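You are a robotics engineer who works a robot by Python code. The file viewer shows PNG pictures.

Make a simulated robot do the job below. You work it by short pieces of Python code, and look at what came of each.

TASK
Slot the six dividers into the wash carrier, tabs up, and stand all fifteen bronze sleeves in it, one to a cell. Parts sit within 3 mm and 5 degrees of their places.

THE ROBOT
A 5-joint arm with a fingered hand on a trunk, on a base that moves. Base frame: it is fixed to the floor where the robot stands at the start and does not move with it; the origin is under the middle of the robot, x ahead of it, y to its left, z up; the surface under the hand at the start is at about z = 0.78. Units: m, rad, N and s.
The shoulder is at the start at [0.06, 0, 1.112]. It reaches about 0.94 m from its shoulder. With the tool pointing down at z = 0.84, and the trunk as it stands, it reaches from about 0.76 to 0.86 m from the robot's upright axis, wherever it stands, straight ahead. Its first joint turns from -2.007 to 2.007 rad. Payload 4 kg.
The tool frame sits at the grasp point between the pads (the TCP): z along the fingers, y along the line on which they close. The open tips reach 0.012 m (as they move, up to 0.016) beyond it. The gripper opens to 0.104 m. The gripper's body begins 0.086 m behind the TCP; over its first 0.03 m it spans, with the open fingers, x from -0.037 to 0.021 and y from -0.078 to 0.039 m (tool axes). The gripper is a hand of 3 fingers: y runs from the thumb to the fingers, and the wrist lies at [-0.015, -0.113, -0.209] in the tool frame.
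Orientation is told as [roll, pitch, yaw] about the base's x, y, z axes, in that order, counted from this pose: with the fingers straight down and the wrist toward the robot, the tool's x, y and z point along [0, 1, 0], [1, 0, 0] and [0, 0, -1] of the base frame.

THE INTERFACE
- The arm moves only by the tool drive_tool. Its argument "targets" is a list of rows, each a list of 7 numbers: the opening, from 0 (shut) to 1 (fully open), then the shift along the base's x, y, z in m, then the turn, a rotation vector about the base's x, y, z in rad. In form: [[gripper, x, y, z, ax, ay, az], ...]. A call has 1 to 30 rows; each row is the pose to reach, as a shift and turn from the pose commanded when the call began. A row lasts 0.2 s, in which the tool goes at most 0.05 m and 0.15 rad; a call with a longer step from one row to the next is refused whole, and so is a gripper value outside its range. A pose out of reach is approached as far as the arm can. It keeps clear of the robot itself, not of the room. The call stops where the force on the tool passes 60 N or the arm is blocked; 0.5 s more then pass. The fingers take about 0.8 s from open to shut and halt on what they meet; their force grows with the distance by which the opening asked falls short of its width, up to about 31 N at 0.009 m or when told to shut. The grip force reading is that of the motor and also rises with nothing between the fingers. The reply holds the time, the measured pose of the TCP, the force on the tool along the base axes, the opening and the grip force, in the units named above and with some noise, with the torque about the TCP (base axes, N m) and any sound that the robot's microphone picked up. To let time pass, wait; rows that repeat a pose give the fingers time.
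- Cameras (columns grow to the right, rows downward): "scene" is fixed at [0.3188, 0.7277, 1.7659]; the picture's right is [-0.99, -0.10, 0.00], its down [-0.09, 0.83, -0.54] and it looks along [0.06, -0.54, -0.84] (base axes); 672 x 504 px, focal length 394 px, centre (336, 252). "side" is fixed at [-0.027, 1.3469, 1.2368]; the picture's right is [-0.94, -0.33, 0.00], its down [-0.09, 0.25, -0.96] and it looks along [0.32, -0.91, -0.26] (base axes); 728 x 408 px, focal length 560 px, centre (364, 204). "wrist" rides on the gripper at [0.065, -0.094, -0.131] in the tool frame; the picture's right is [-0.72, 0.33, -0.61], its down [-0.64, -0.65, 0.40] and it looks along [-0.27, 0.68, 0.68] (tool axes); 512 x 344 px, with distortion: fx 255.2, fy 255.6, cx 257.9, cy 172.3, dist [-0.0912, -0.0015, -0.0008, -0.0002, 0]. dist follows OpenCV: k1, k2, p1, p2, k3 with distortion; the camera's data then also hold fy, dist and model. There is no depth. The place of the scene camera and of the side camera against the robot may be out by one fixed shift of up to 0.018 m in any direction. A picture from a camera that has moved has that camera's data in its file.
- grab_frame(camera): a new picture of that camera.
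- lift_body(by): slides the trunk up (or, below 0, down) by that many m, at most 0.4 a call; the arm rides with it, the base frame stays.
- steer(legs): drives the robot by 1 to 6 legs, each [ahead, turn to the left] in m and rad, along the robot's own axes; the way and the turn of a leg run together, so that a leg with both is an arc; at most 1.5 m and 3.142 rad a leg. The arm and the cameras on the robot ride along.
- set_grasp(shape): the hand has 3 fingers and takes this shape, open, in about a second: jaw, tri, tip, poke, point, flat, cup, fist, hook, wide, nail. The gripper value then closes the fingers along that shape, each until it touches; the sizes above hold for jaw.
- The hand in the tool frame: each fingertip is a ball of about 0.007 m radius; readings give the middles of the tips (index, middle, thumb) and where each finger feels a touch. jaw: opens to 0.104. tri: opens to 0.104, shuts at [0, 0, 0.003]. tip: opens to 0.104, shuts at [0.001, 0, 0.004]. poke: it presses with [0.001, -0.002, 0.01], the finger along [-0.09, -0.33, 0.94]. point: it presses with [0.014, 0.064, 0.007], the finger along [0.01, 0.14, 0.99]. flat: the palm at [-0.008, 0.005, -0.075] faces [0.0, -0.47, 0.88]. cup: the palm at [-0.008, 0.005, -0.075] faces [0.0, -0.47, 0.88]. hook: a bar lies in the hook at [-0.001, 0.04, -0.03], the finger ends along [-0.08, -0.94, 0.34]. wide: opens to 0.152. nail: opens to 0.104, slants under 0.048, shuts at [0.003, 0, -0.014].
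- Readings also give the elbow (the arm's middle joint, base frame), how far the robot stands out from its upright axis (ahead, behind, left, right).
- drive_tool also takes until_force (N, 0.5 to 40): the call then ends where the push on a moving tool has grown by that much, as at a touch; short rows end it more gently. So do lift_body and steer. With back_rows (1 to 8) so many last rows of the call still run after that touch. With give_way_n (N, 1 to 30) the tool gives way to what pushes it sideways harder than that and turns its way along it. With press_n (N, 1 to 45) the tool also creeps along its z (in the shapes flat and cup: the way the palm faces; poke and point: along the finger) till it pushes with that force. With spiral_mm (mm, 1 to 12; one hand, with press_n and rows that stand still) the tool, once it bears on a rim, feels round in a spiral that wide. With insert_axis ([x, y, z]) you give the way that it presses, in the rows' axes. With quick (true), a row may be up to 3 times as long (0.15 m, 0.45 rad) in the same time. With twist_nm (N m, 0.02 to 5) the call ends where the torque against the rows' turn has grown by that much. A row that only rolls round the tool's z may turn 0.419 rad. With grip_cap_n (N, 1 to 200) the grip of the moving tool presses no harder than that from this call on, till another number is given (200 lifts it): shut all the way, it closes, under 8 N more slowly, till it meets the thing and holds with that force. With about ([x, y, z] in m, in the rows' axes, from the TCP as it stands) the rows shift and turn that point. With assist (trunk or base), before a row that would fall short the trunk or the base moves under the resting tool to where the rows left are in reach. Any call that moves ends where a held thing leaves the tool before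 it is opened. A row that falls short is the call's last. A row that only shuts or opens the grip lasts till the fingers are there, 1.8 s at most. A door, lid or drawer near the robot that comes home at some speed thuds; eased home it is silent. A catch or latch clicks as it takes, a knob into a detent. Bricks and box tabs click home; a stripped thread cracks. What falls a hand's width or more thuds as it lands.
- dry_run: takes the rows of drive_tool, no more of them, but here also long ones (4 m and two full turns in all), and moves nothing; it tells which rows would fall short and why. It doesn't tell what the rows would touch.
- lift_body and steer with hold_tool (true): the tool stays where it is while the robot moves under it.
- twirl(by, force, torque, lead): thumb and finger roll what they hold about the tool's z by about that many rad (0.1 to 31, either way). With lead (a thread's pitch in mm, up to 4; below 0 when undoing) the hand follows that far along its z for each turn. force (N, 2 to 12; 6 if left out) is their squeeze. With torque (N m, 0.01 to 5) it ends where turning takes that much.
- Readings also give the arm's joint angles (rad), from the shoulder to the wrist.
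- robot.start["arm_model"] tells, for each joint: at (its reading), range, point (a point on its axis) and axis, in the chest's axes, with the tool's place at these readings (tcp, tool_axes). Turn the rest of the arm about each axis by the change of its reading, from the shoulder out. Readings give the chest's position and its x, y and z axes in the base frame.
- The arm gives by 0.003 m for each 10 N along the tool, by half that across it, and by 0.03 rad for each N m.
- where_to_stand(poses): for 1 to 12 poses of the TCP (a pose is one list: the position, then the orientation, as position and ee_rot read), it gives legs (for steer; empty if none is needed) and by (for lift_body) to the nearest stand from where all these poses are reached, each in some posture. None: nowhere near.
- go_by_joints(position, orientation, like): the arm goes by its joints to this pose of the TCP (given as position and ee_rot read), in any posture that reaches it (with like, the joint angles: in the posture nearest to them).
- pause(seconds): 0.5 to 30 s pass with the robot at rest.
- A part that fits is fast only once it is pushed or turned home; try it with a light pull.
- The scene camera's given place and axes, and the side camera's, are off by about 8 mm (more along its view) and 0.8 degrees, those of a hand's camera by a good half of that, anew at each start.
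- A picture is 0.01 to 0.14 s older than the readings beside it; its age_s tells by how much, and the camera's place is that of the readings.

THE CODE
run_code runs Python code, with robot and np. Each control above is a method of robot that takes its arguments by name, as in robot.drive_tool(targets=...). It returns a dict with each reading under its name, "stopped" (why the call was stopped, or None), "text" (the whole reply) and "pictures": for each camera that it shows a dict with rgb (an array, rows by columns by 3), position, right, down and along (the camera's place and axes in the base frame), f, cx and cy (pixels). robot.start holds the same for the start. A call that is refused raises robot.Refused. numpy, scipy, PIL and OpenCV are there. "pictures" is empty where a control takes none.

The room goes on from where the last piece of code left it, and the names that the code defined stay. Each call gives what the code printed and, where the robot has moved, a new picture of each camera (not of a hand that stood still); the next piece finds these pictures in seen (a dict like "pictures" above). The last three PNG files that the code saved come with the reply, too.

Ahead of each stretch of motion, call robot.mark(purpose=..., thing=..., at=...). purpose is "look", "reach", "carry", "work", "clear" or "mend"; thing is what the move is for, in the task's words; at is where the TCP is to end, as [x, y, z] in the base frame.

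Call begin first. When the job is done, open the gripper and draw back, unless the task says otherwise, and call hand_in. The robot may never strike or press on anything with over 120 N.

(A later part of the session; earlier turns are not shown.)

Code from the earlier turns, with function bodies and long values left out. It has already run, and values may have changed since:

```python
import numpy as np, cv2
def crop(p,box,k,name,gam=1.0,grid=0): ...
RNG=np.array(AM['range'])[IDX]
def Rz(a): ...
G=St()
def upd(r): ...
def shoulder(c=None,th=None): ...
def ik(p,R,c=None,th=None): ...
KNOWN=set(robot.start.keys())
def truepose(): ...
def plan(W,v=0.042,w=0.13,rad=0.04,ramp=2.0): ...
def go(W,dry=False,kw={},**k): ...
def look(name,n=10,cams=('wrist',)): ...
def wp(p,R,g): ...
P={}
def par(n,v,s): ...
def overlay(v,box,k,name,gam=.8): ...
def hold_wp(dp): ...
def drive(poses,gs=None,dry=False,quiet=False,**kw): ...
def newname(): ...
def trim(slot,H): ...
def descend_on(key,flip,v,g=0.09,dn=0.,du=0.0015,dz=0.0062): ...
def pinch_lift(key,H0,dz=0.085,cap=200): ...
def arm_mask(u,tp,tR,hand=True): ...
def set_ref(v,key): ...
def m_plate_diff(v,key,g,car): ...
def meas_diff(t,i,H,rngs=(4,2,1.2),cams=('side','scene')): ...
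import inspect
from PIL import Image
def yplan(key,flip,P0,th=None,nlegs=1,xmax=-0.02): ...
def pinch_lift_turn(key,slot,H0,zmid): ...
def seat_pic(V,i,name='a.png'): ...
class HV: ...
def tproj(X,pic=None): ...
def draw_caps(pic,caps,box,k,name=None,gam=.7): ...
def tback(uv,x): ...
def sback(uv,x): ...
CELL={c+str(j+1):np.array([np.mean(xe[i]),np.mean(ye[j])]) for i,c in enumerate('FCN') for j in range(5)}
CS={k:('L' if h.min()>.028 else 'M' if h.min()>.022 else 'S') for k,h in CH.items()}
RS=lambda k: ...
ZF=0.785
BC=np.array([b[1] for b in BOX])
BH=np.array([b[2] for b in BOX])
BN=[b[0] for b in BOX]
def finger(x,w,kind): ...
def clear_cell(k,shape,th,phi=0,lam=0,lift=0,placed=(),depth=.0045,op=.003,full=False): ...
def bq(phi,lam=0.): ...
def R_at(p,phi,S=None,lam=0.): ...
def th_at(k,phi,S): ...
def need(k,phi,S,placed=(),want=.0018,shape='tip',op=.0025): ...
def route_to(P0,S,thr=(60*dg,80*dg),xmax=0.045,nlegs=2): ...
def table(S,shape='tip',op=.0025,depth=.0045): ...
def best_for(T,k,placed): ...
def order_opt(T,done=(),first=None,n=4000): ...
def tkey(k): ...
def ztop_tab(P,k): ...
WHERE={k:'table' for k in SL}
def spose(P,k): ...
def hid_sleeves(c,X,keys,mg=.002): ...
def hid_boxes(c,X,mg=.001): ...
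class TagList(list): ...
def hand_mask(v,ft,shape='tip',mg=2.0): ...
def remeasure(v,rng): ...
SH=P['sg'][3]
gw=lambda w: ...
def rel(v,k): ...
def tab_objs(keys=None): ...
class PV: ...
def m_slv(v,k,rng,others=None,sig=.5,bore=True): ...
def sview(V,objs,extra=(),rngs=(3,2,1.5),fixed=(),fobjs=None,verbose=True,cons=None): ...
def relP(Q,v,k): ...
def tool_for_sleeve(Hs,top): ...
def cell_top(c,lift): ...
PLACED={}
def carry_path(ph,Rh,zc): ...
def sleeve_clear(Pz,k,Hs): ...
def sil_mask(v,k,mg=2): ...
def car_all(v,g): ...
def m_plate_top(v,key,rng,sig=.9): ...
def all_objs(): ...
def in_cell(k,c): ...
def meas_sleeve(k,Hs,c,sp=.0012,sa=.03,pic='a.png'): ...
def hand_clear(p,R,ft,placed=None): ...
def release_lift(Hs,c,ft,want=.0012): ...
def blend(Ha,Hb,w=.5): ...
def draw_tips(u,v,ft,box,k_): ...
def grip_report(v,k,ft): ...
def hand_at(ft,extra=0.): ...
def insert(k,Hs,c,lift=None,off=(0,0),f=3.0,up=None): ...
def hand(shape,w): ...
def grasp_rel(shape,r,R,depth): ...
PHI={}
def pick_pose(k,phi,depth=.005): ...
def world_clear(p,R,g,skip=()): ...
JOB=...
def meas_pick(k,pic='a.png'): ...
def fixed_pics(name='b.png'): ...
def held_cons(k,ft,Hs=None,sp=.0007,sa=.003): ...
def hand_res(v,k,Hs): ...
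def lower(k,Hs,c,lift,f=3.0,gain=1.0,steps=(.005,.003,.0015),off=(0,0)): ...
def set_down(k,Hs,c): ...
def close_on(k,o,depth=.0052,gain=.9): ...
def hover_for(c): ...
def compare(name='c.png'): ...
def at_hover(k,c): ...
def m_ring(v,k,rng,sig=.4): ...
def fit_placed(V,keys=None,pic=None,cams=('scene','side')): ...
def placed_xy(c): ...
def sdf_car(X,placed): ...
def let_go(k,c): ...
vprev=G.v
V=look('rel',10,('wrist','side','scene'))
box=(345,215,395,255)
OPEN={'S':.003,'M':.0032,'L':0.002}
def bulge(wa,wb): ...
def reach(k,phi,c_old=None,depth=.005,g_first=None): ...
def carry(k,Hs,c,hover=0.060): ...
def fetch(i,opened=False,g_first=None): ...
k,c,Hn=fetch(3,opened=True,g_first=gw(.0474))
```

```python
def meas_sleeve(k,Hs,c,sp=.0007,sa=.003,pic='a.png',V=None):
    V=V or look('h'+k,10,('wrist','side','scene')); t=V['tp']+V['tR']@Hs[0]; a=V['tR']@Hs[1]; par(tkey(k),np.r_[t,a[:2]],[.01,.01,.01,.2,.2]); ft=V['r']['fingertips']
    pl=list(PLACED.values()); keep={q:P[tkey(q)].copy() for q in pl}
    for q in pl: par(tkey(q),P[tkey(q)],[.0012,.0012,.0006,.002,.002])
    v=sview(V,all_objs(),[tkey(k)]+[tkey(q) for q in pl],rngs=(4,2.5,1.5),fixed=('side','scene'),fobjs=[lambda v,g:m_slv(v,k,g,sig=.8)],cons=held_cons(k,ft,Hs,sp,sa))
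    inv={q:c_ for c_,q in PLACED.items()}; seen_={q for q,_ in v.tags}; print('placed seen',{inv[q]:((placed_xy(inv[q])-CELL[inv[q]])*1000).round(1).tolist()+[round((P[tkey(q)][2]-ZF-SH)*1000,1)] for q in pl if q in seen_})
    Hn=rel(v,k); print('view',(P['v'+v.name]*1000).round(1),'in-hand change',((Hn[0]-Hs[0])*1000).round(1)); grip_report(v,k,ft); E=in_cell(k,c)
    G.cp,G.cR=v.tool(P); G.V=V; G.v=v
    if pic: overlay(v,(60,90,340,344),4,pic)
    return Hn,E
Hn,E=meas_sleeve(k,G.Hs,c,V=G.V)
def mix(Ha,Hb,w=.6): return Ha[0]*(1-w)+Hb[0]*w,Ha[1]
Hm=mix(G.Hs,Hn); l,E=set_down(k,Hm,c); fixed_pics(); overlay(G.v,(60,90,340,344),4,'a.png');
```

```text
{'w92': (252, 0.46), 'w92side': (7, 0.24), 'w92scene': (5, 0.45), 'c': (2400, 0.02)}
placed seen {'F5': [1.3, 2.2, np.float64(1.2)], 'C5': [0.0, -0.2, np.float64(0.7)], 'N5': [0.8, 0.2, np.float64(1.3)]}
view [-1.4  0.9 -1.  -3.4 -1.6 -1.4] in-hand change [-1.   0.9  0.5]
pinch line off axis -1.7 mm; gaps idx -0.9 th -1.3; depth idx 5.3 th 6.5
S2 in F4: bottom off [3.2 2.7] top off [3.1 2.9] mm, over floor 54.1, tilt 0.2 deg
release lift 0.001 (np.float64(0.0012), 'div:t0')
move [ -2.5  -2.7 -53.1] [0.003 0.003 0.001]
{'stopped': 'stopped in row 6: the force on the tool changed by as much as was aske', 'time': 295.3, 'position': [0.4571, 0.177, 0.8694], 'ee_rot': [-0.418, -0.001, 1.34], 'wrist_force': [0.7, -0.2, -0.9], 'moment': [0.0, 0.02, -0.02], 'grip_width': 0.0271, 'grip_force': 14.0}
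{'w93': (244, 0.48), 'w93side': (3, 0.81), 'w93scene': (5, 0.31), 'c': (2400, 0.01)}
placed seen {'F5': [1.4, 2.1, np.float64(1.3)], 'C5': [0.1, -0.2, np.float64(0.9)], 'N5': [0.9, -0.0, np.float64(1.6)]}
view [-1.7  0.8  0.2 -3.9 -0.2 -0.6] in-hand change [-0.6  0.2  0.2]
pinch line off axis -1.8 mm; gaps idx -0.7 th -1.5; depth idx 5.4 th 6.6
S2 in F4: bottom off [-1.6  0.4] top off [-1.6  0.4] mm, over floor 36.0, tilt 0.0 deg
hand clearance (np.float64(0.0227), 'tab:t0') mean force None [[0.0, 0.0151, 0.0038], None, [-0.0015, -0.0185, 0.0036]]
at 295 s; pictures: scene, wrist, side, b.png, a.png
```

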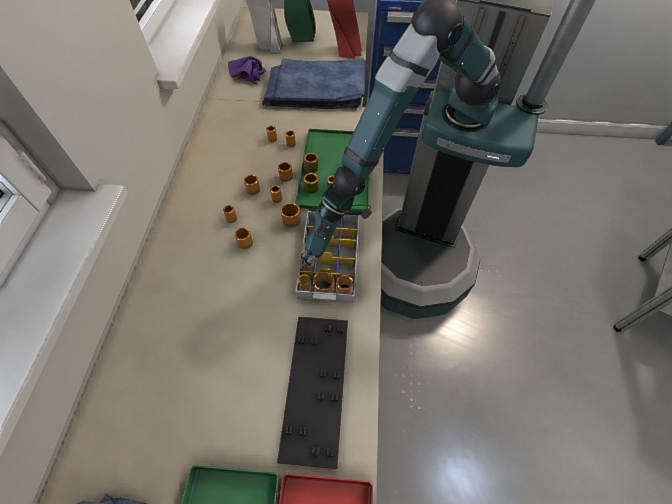

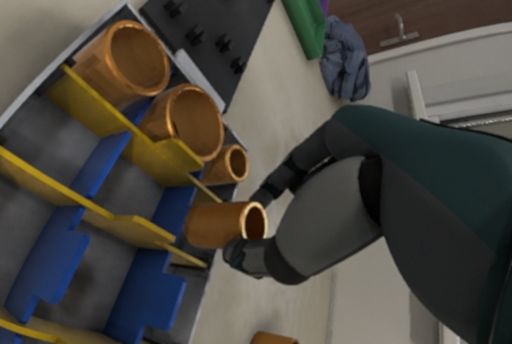

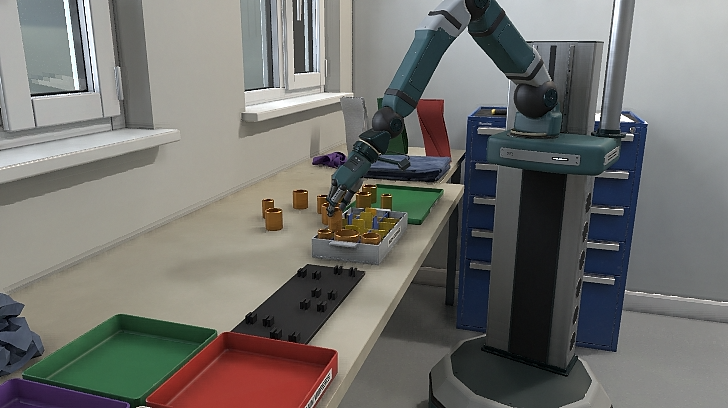

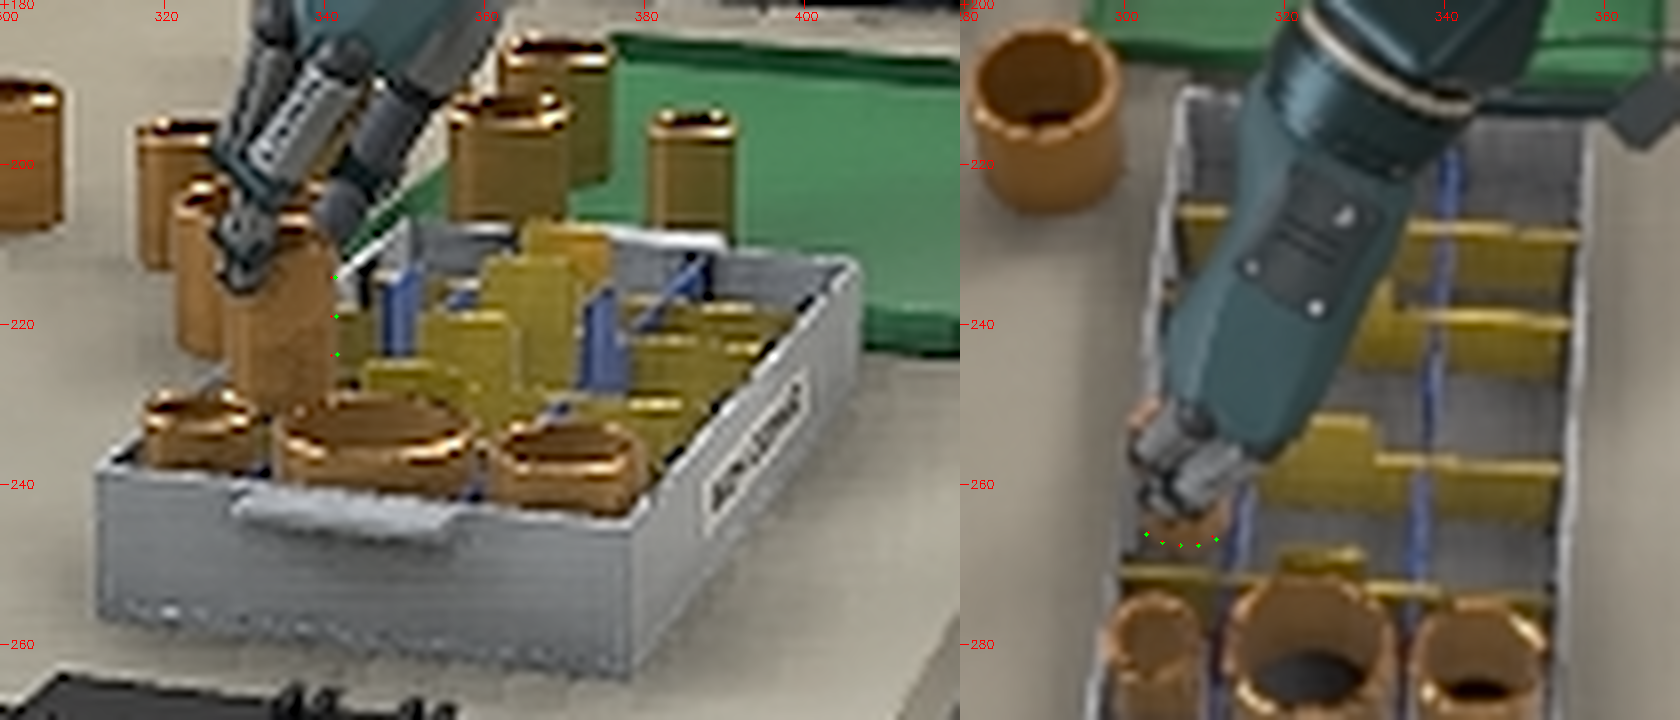

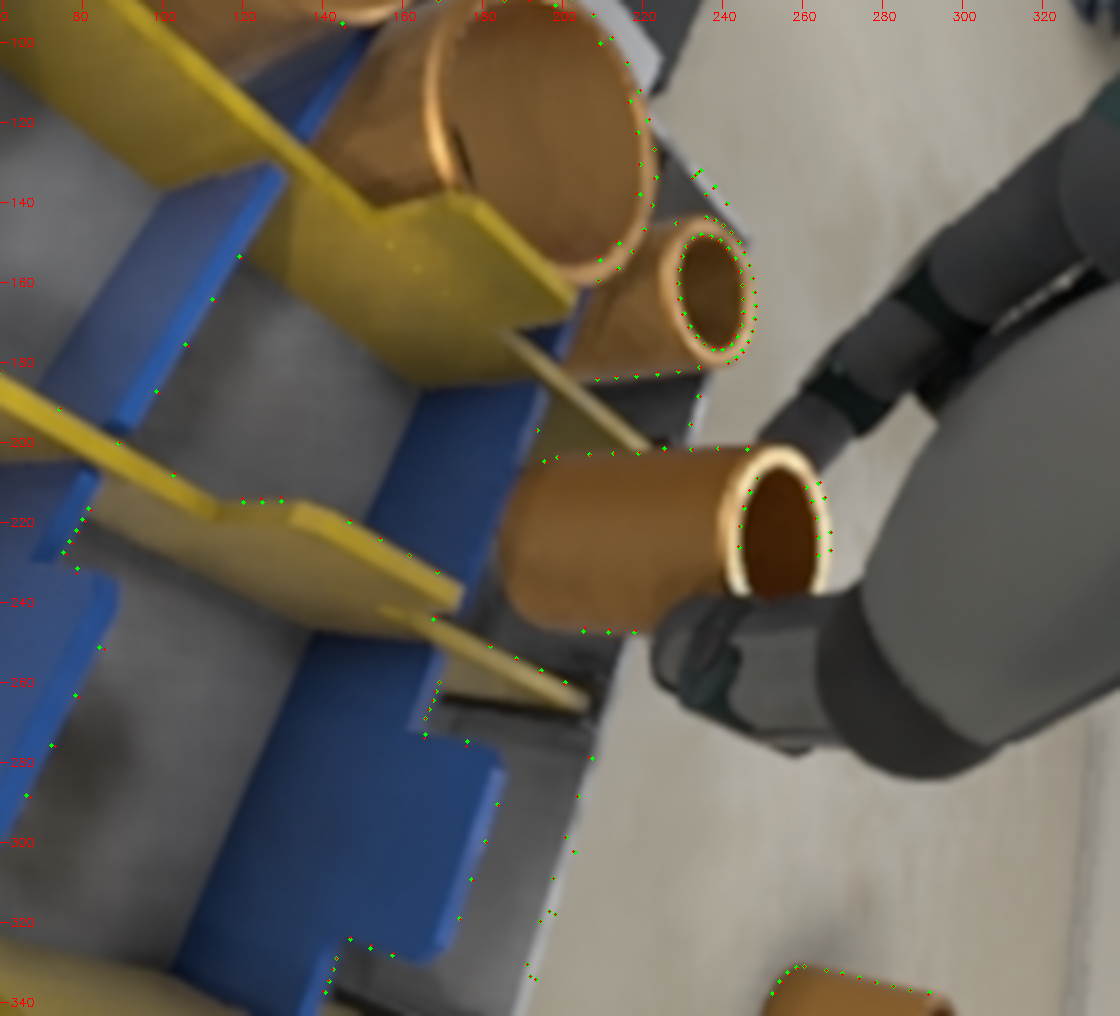

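```python
import re
def commanded(n=10):
    ft=np.array(G.r['fingertips']); o=[]
    for i in range(n):
        d=np.ones(3)*0.001*i/n; t=robot.dry_run(targets=[[G.g,*map(float,d),0,0,0]])['text']; m=re.search(r'base frame\): (\[\[.*\]\])',t)
        o.append(np.array(eval(m.group(1)))-d)
    o=np.array(o); F=o.mean(0); R=truepose()[1]; return F-ft@R.T,o.std(0).mean(),t
C,s_,t=commanded(); print(t); print(C,s_); print('true',truepose()[0],'reading',G.r['position'],G.r['joint angles'])
print([ (L_['time'],L_['position'],L_['joint angles'][0]) for L_ in G.log[-14:]])
```

```text
every row is in reach
fingertips at the last pose, as now bent (base frame): [[0.464, 0.194, 0.866], [0.442, 0.178, 0.927], [0.454, 0.153, 0.867]]
[[0.4565 0.1741 0.8682]
 [0.4573 0.1758 0.8689]
 [0.4574 0.1746 0.8703]] 0.00028722813232690713
true [0.458  0.1754 0.8679] reading [0.4571, 0.177, 0.8694] [0.471, 0.7, 0.0, 1.881, 0.0, -0.195, -0.637]
[(263.2, [0.4109, 0.2272, 0.8663], 0.421), (265.5, [0.4107, 0.2289, 0.8423], 0.419), (266.9, [0.4111, 0.229, 0.836], 0.419), (267.9, [0.4113, 0.2294, 0.8349], 0.419), (272.5, [0.7673, -0.2736, 0.8276], 1.349), (274.1, [0.7688, -0.2715, 0.8286], 1.346), (278.5, [0.3555, 0.2269, 0.8869], 0.325), (280.8, [0.3509, 0.2297, 0.8396], 0.318), (281.7, [0.3519, 0.2291, 0.8355], 0.321), (282.7, [0.3532, 0.2282, 0.8359], 0.323), (287.7, [0.4483, -0.4644, 0.8291], 1.754), (289.3, [0.4493, -0.4607, 0.8278], 1.751), (293.7, [0.4616, 0.1793, 0.8865], 0.475), (295.3, [0.4571, 0.177, 0.8694], 0.471)]
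at 295 s; pictures: scene, wrist, side
```

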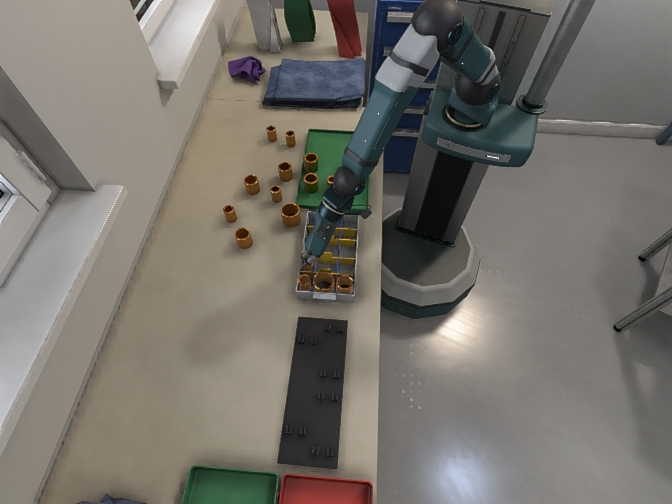

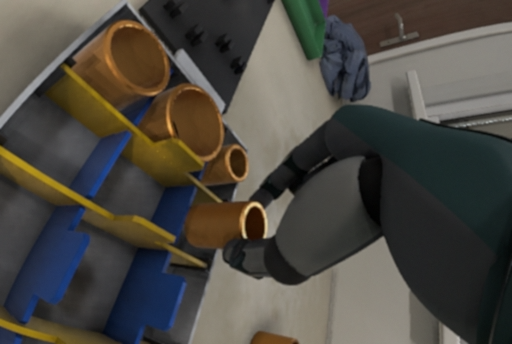

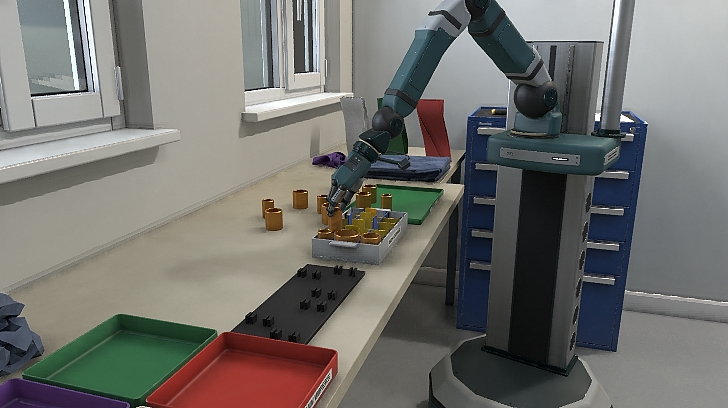

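```python
ELOG=[]
def log_e(tag):
    C=commanded(5)[0].mean(0); e=G.cp-C; d=G.cp[:2]-shoulder()[:2]; d/=np.linalg.norm(d); ELOG.append((tag,round(e[:2]@d*1000,1),round((d[0]*e[1]-d[1]*e[0])*1000,1),round(e[2]*1000,1))); print('error vs command (radial, tangential, z)',ELOG[-1]); return e
log_e('F4 stop')
Hm=mix(Hm,rel(G.v,k),.5); l,cl=release_lift(Hm,c,G.r['fingertips']); print(l,cl)
robot.mark(purpose='mend',thing='bronze sleeve',at=list(map(float,tool_for_sleeve(Hm,cell_top(c,l))[0])))
r=lower(k,Hm,c,l,steps=(0.,),off=(0.0005,0)); Hn,E=meas_sleeve(k,Hm,c); log_e('F4 down'); print(hand_clear(G.cp,G.cR,r['fingertips']),r.get('touch')); fixed_pics()
```

```text
error vs command (radial, tangential, z) ('F4 stop', np.float64(0.5), np.float64(1.4), np.float64(-1.0))
0.001 (np.float64(0.0012), 'div:t0')
move [  2.4  -0.4 -35. ] [-0.     0.001 -0.001]
{'stopped': 'stopped in row 10: the force on the tool changed by as much as was ask', 'time': 298.2, 'position': [0.4598, 0.1751, 0.835], 'ee_rot': [-0.421, 0.0, 1.337], 'wrist_force': [-1.2, 0.8, 0.1], 'moment': [-0.05, 0.01, 0.0], 'grip_width': 0.0271, 'grip_force': 14.5}
{'w94': (177, 0.62), 'w94side': (1, 0.92), 'c': (2400, 0.01)}
placed seen {'F5': [1.7, 1.9, np.float64(1.4)], 'C5': [0.1, 0.0, np.float64(1.2)], 'N5': [0.4, 0.3, np.float64(2.2)]}
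view [-1.1  1.  -0.9 -1.5  2.8 -0.7] in-hand change [-0.4  0.4  0.2]
pinch line off axis -1.2 mm; gaps idx -1.0 th -0.8; depth idx 5.4 th 4.9
S2 in F4: bottom off [ 0.7 -1.1] top off [ 0.8 -1.1] mm, over floor 1.9, tilt 0.1 deg
error vs command (radial, tangential, z) ('F4 down', np.float64(-0.6), np.float64(0.4), np.float64(-0.0))
(np.float64(0.0029), 'rib:i0') [[-0.0003, 0.0144, 0.0046], None, [-0.0002, -0.0182, 0.0041]]
at 298 s; pictures: scene, wrist, side, a.png, b.png
```

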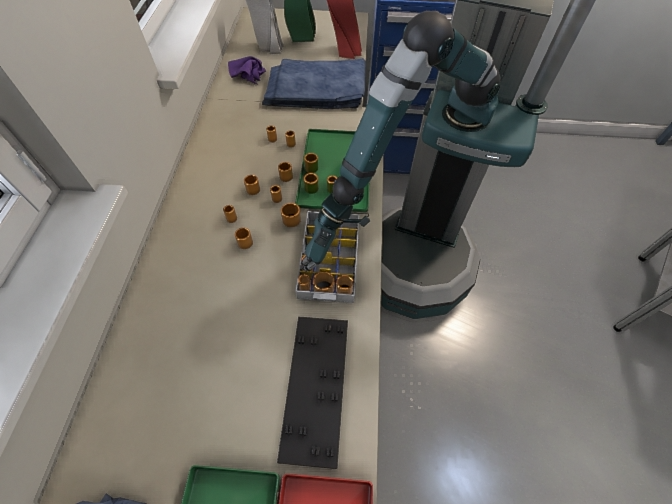

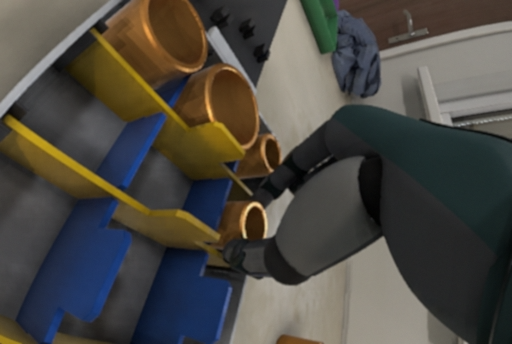

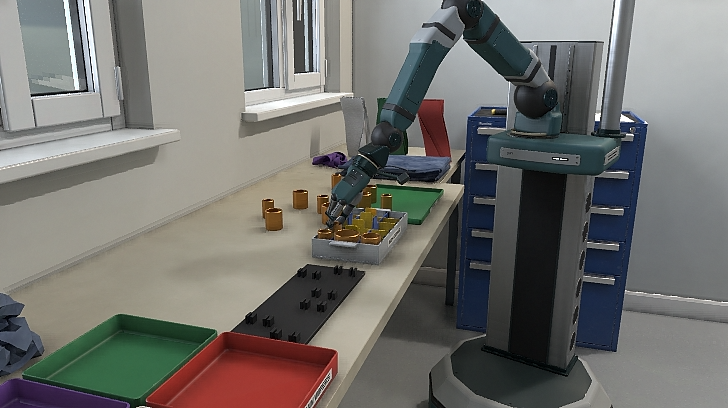

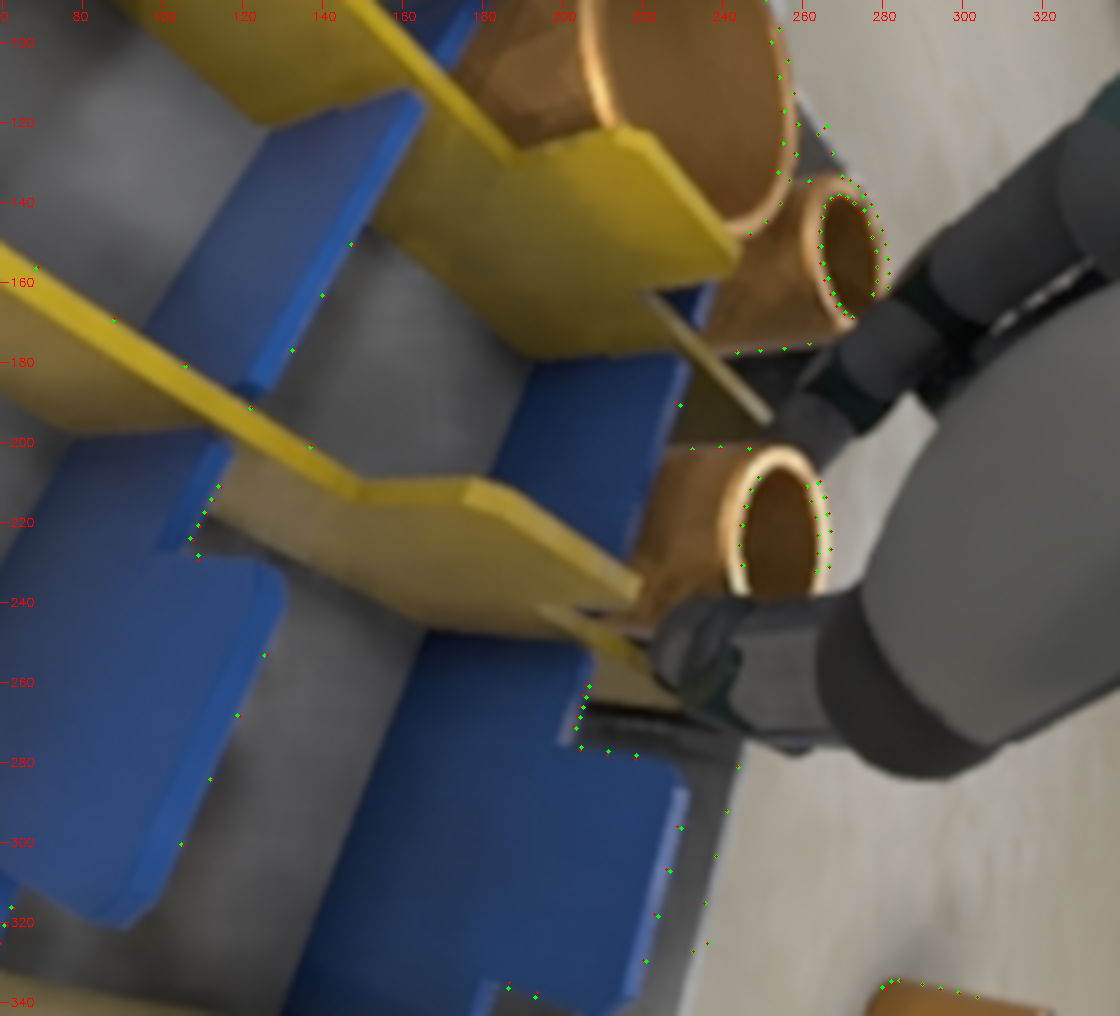

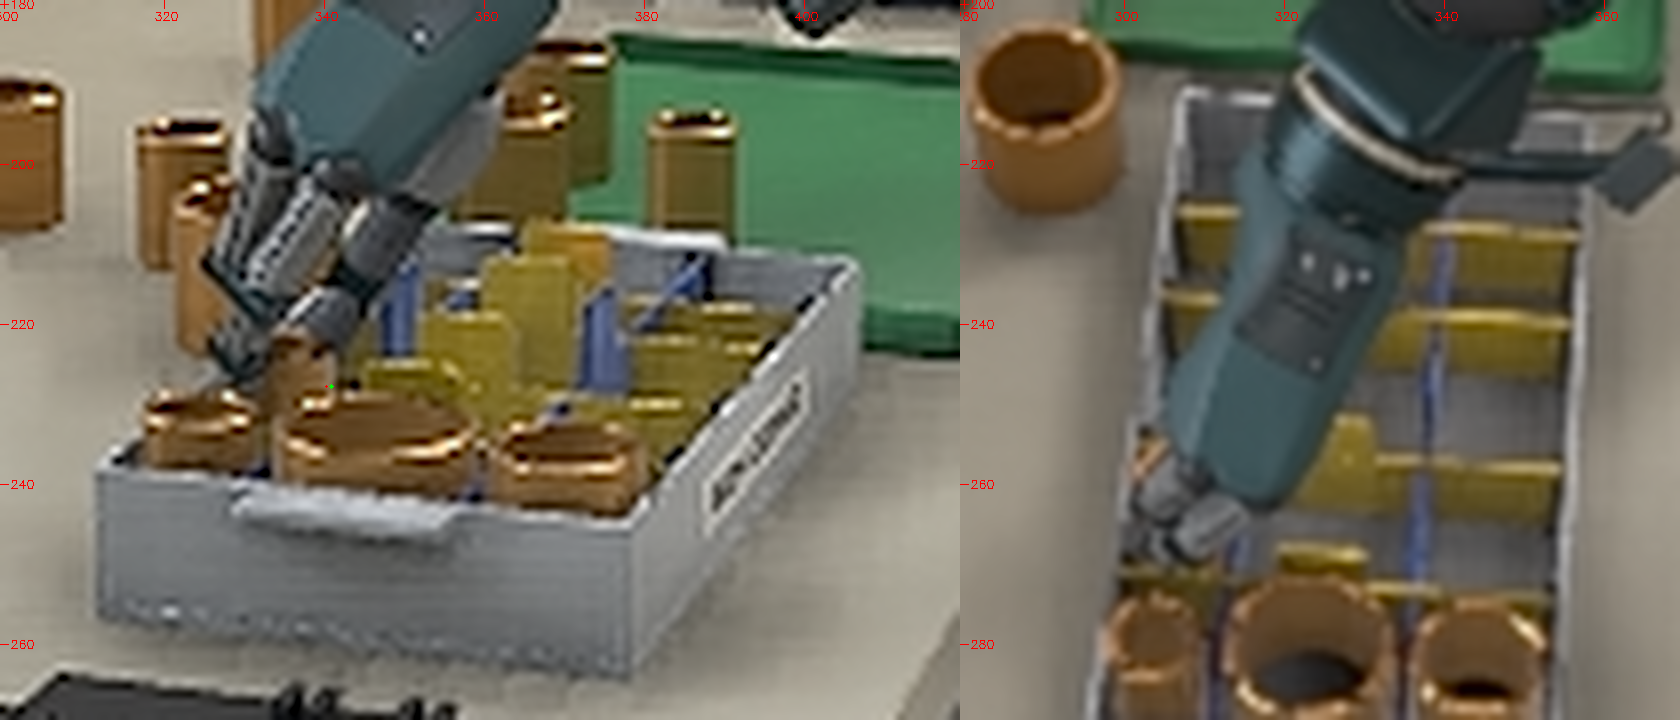

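```python
ZTOP=ZF+SH+.0012
def tang(p):
    d=np.array(p[:2])-shoulder()[:2]; d/=np.linalg.norm(d); return np.array([-d[1],d[0],0])
def rebase(e_next): G.cp=commanded(5)[0].mean(0)+e_next
def let_go(k,c):
    robot.mark(purpose='clear',thing='bronze sleeve',at=list(map(float,G.cp+[0,0,.04])))
    g=gw(2*RS(k)+OPEN[k[0]]); r=robot.drive_tool(targets=[[g,0,0,0,0,0,0]]); upd(r); G.g=g; print('open',r['grip_width'],r['fingertips'],'touch',r.get('touch'),{a:b for a,b in r.items() if a not in KNOWN and a not in('touch','mean force') and 'joints' not in a})
    PLACED[c]=k; t=P[tkey(k)]; par(tkey(k),[t[0],t[1],ZTOP,0,0],[.002,.002,.0006,.01,.01]); WHERE[k]='placed'; return r
def entry(c): return 0.057 if c[0]=='C' or c[1]=='3' else 0.040
def hover_for(c): return entry(c)+.016
def fetch(i,opened=False,g_first=None):
    k0,c0_=JOB[i-1]; k,c=JOB[i]
    if not opened: let_go(k0,c0_)
    rebase(-.0011*tang(P[k])); r=reach(k,PHI[c],c0_,g_first=g_first); assert not r['stopped']
    o=meas_pick(k,pic=None); log_e(k+' pick'); G.Vp=G.V; keep={q:P[tkey(q)].copy() for q in PLACED.values()}; fit_placed(G.Vp)
    for q in keep: P[tkey(q)]=keep[q]
    assert abs(o[0])<.005 and o[1].min()>0
    Hs,o=close_on(k,o); G.Hs=Hs; assert abs(o[0])<.0025 and o[2].min()>.0035
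    rebase(.0006*tang(cell_top(c,0))); r=carry(k,Hs,c,hover=hover_for(c)); assert not r['stopped']
    k,c,Hn=at_hover(k,c); G.e=log_e(c+' hover'); return k,c,Hn
def to_entry(k,c,Hn):
    Hm=mix(G.Hs,Hn); eb=.0006*tang(G.cp); de=.6*(eb-G.e); de[2]=0; G.cp=G.cp+de
    r=lower(k,Hm,c,entry(c)+.0045,steps=(.004,)); assert not r['stopped']
    Hn2,E=meas_sleeve(k,G.Hs,c); G.e=log_e(c+' entry'); G.Hm=mix(Hm,Hn2,.5); fixed_pics(); return E
k,c,Hn=fetch(4); E=to_entry(k,c,Hn)
```

```text
open 0.0337 [[0.0008, 0.0233, 0.0039], [-0.0088, -0.0021, -0.0573], [-0.0015, -0.0249, 0.0025]] touch [[-0.0043, 0.024, 0.0113], None, None] {}
19 rows; clear [(5, 'rib'), (9, 'M2'), (6, 'M2'), (6, 'M2')] elbow 2.11
{'stopped': None, 'time': 303.5, 'position': [0.5898, -0.1769, 0.8277], 'ee_rot': [0.254, -0.003, -0.204], 'wrist_force': [0.0, 0.3, -0.7], 'moment': [-0.02, -0.01, -0.03], 'grip_width': 0.0539, 'grip_force': 0.1}
[[0.0003, 0.0339, 0.0037], [-0.0091, -0.0037, -0.0469], [-0.0001, -0.0355, 0.0024]] None
{'w95': (234, 0.4)}
view [ 0.1 -1.4  1.1 -1.5  0.6 -0.5] eb [0.0003] sleeve [-0.1  1.2] landing [0.8 2.  0.1]
pinch line off axis -0.9 mm; gaps idx 6.0 th 6.7; depth idx 5.3 th 4.5
error vs command (radial, tangential, z) ('M2 pick', np.float64(1.1), np.float64(0.6), np.float64(-0.1))
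{'plscene': (97, 0.32), 'plside': (82, 0.28)}
{'F5:S1': [0.6, 1.6], 'C5:L1': [0.1, 0.3], 'N5:M1': [1.2, 0.2], 'F4:S2': [0.1, -2.0]}
correction [-0.1 -0.9 -0.7] not needed
None 0.04 16.1 [1.3, -0.2, -0.2] [[0.0002, 0.0259, 0.0043], [-0.0092, -0.0047, -0.0479], [0.0, -0.0283, 0.0028]] [[0.0005, 0.0213, 0.0037], None, [0.0003, -0.0232, 0.0034]]
view [ 0.1 -1.7  1.  -1.7  0.3 -0.6] moved [-0.5  0.1 -0.1 -0.  -0. ] landing [-0.  -0.4  0.1]
pinch line off axis -0.6 mm; gaps idx -1.4 th -1.1; depth idx 5.7 th 4.6
13 rows, clearance 0.0159 elbow 2.0 2.17
{'stopped': None, 'time': 307.7, 'position': [0.4114, 0.1718, 0.9064], 'ee_rot': [0.246, -0.006, 0.523], 'wrist_force': [0.3, 0.0, -2.3], 'moment': [0.03, 0.01, 0.01], 'grip_width': 0.0378, 'grip_force': 16.1}
[[0.0002, 0.0259, 0.0043], [-0.0086, -0.0028, -0.0592], [-0.0001, -0.0276, 0.0029]] [[-0.0011, 0.022, 0.0046], None, [-0.0016, -0.0223, 0.0033]]
{'w97': (248, 0.39), 'w97side': (9, 0.15), 'w97scene': (21, 0.33), 'c': (2400, 0.01)}
placed seen {'F5': [1.3, 1.7, np.float64(1.6)], 'C5': [-0.2, -0.7, np.float64(1.2)], 'N5': [1.0, -0.3, np.float64(2.5)]}
view [ 0.9  0.9 -0.3 -2.7 -1.1 -1.4] in-hand change [-0.8  0.   0.1]
pinch line off axis -1.4 mm; gaps idx -1.4 th -1.7; depth idx 5.4 th 4.4
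M2 in C4: bottom off [ 0.6 -1.2] top off [ 0.6 -0.9] mm, over floor 72.8, tilt 0.4 deg
landing [ 0.2 -0.2  0. ]
outline change px {7: 1.9, 11: -0.6, 12: -0.6, 18: -1.0, 19: -0.7, 20: -0.4, 21: -0.1, 22: 0.0, 23: 0.2, 38: 0.6, 39: -1.3, 40: -1.4}
release (np.float64(0.0), (np.float64(0.0026), 'div:t0'))
error vs command (radial, tangential, z) ('C4 hover', np.float64(0.0), np.float64(0.2), np.float64(0.5))
move [ -0.2   0.5 -11.4] [ 0.006  0.002 -0.002]
{'stopped': None, 'time': 309.0, 'position': [0.4101, 0.1728, 0.8959], 'ee_rot': [0.257, -0.006, 0.514], 'wrist_force': [-0.1, -0.1, -2.2], 'moment': [0.01, -0.02, -0.03], 'grip_width': 0.0378, 'grip_force': 16.2}
{'w98': (228, 0.42), 'w98side': (13, 0.28), 'w98scene': (20, 0.24), 'c': (2400, 0.01)}
placed seen {'F5': [1.2, 1.6, np.float64(1.7)], 'C5': [-0.0, -0.9, np.float64(1.4)], 'N5': [1.0, -0.6, np.float64(2.8)]}
view [-1.4  1.3 -0.4 -0.8  1.2 -0.6] in-hand change [-0.6 -0.2 -0.1]
pinch line off axis -1.3 mm; gaps idx -1.2 th -1.9; depth idx 5.6 th 4.7
M2 in C4: bottom off [-0.8  0. ] top off [-0.7 -0.2] mm, over floor 61.1, tilt 0.3 deg
error vs command (radial, tangential, z) ('C4 entry', np.float64(-0.5), np.float64(1.0), np.float64(0.0))
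at 309 s; pictures: scene, wrist, side, c.png, a.png, b.png
```

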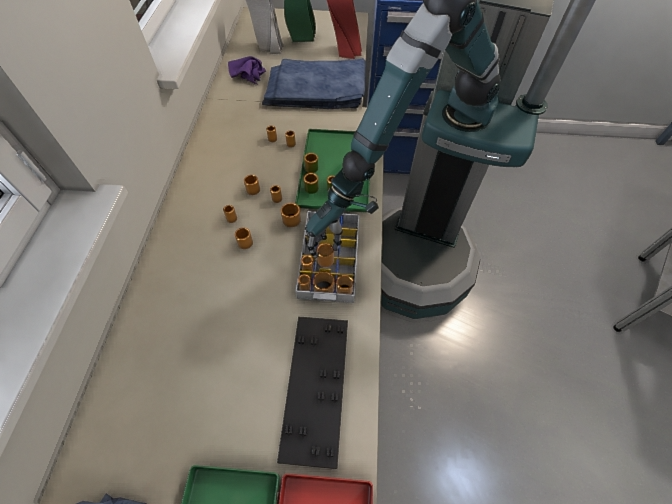

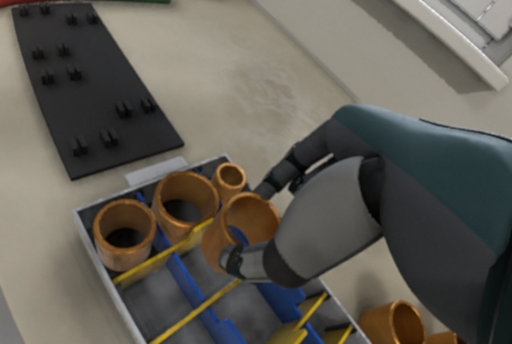

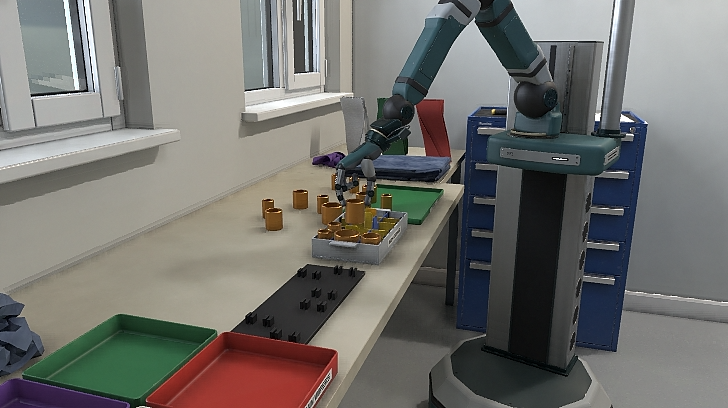

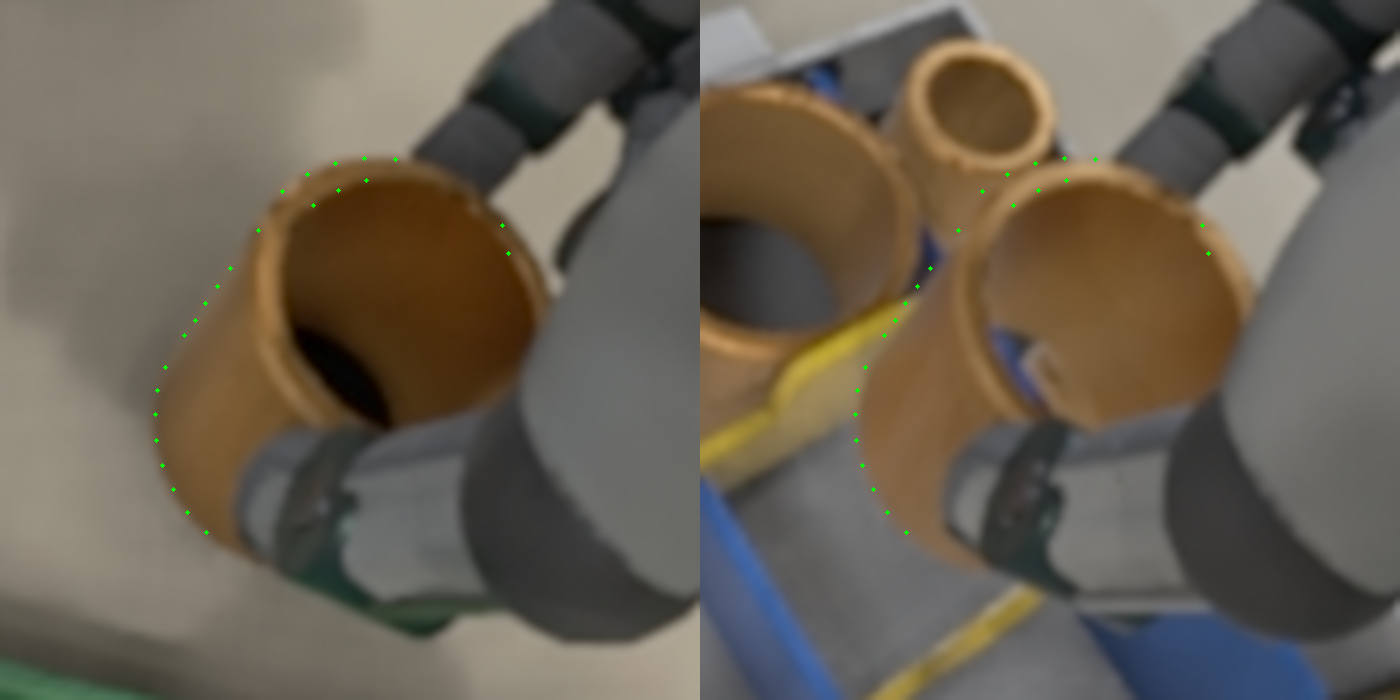

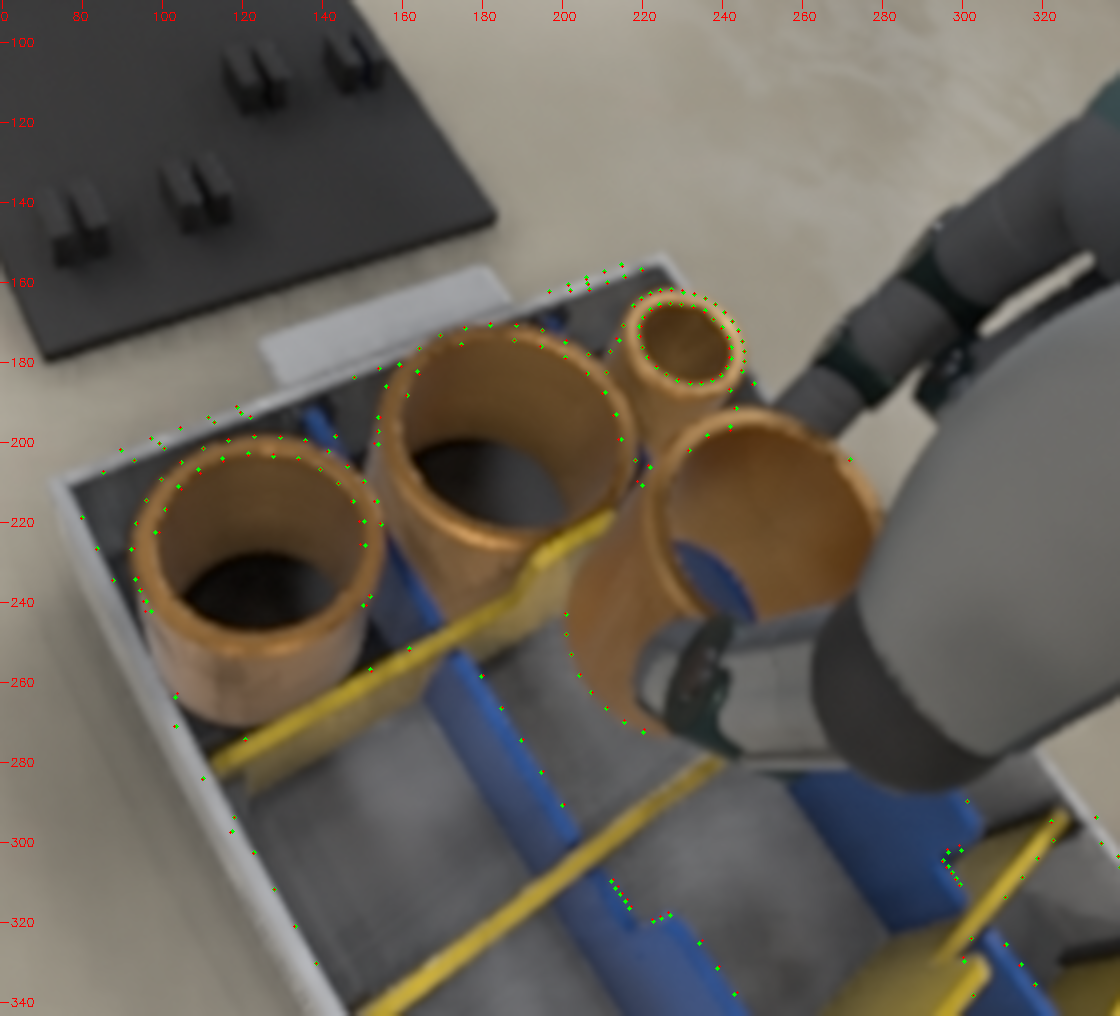

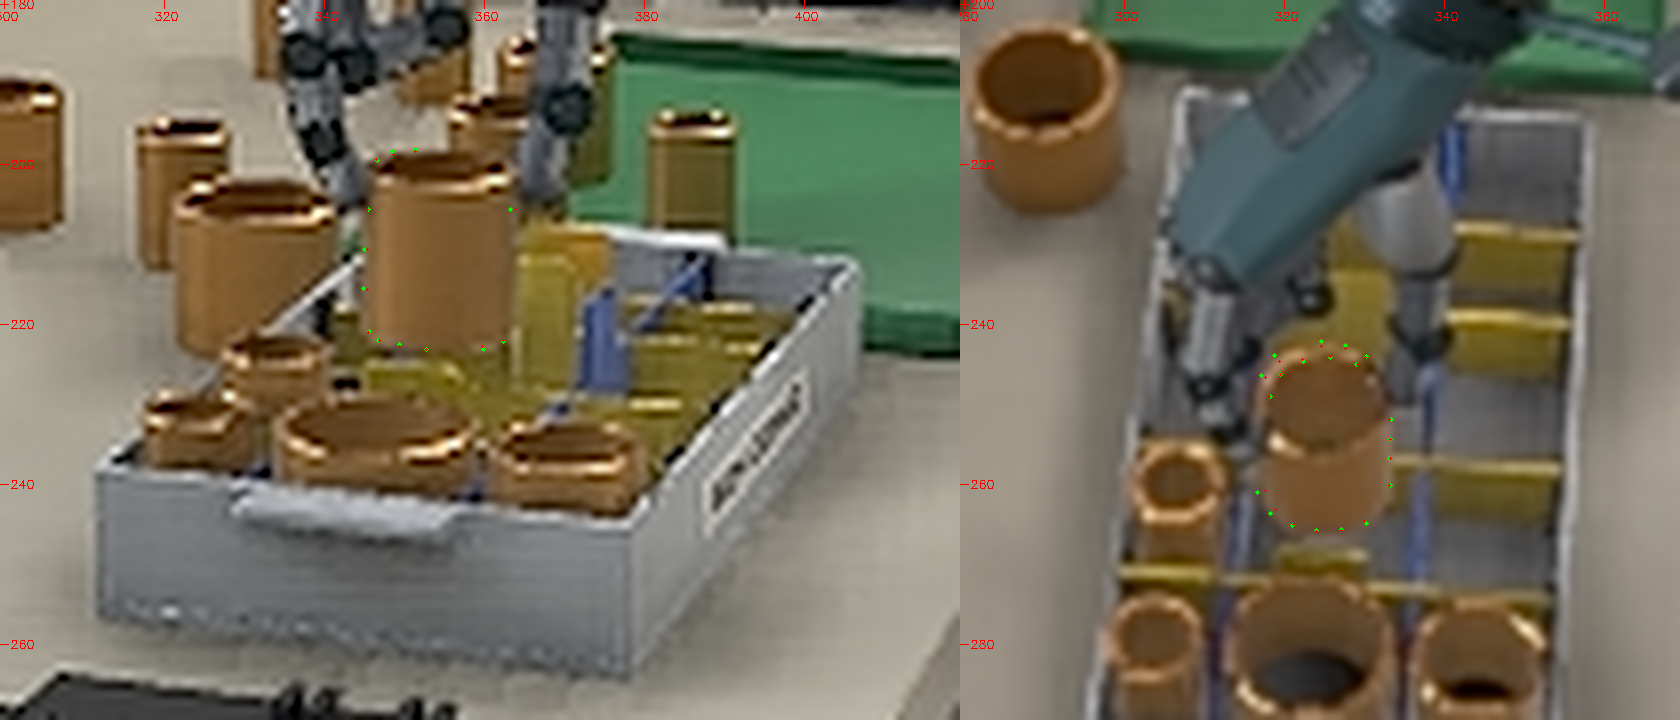

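```python
src=inspect.getsource(meas_sleeve).replace("par(tkey(q),P[tkey(q)],[.0012,.0012,.0006,.002,.002])","par(tkey(q),np.r_[P[tkey(q)][:2],ZTOP,0,0],[.0012,.0012,.0002,.002,.002])").replace("+[round((P[tkey(q)][2]-ZF-SH)*1000,1)]","")
exec(src)
def down(k,c,off=(0,0)):
    Hm=G.Hm; eb=.0006*tang(G.cp); de=.3*(eb-G.e); de[2]=0; G.cp=G.cp+de
    l,cl=release_lift(Hm,c,G.r['fingertips'],want=.0016); l=max(l,.0006); print('release lift',l,cl); r=lower(k,Hm,c,l,steps=(.005,.003,.0015,.001),off=off)
    Hn,E=meas_sleeve(k,Hm,c); G.e=log_e(c+' down'); print('hand clearance',hand_clear(G.cp,G.cR,r['fingertips']),r.get('touch')); fixed_pics(); return l,E
l,E=down(k,c)
```

```text
release lift 0.0006 (np.float64(0.0023), 'div:i0')
move [  0.5   0.1 -60.5] [-0.006 -0.001  0.005]
{'stopped': None, 'time': 311.9, 'position': [0.4106, 0.1738, 0.8364], 'ee_rot': [0.247, -0.003, 0.523], 'wrist_force': [-0.8, 0.1, 0.3], 'moment': [0.01, -0.01, 0.05], 'grip_width': 0.0378, 'grip_force': 15.2}
{'w99': (217, 0.39), 'w99side': (7, 0.34), 'w99scene': (11, 1.14), 'c': (2400, 0.01)}
placed seen {'F5': [1.7, 1.7], 'C5': [0.5, -0.4], 'N5': [1.1, 0.3]}
view [-0.3  1.5  1.4 -1.5  0.9 -0.1] in-hand change [ 0.1  0.6 -0.3]
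pinch line off axis -1.5 mm; gaps idx -2.0 th -1.7; depth idx 5.9 th 4.3
M2 in C4: bottom off [ 0.4 -0.2] top off [ 0.6 -0. ] mm, over floor 1.9, tilt 0.3 deg
error vs command (radial, tangential, z) ('C4 down', np.float64(-0.4), np.float64(0.5), np.float64(1.1))
hand clearance (np.float64(0.0037), 'div:i0') [[-0.0013, 0.0215, 0.0039], None, [-0.0003, -0.0213, 0.0039]]
at 312 s; pictures: scene, wrist, side, a.png, b.png
```

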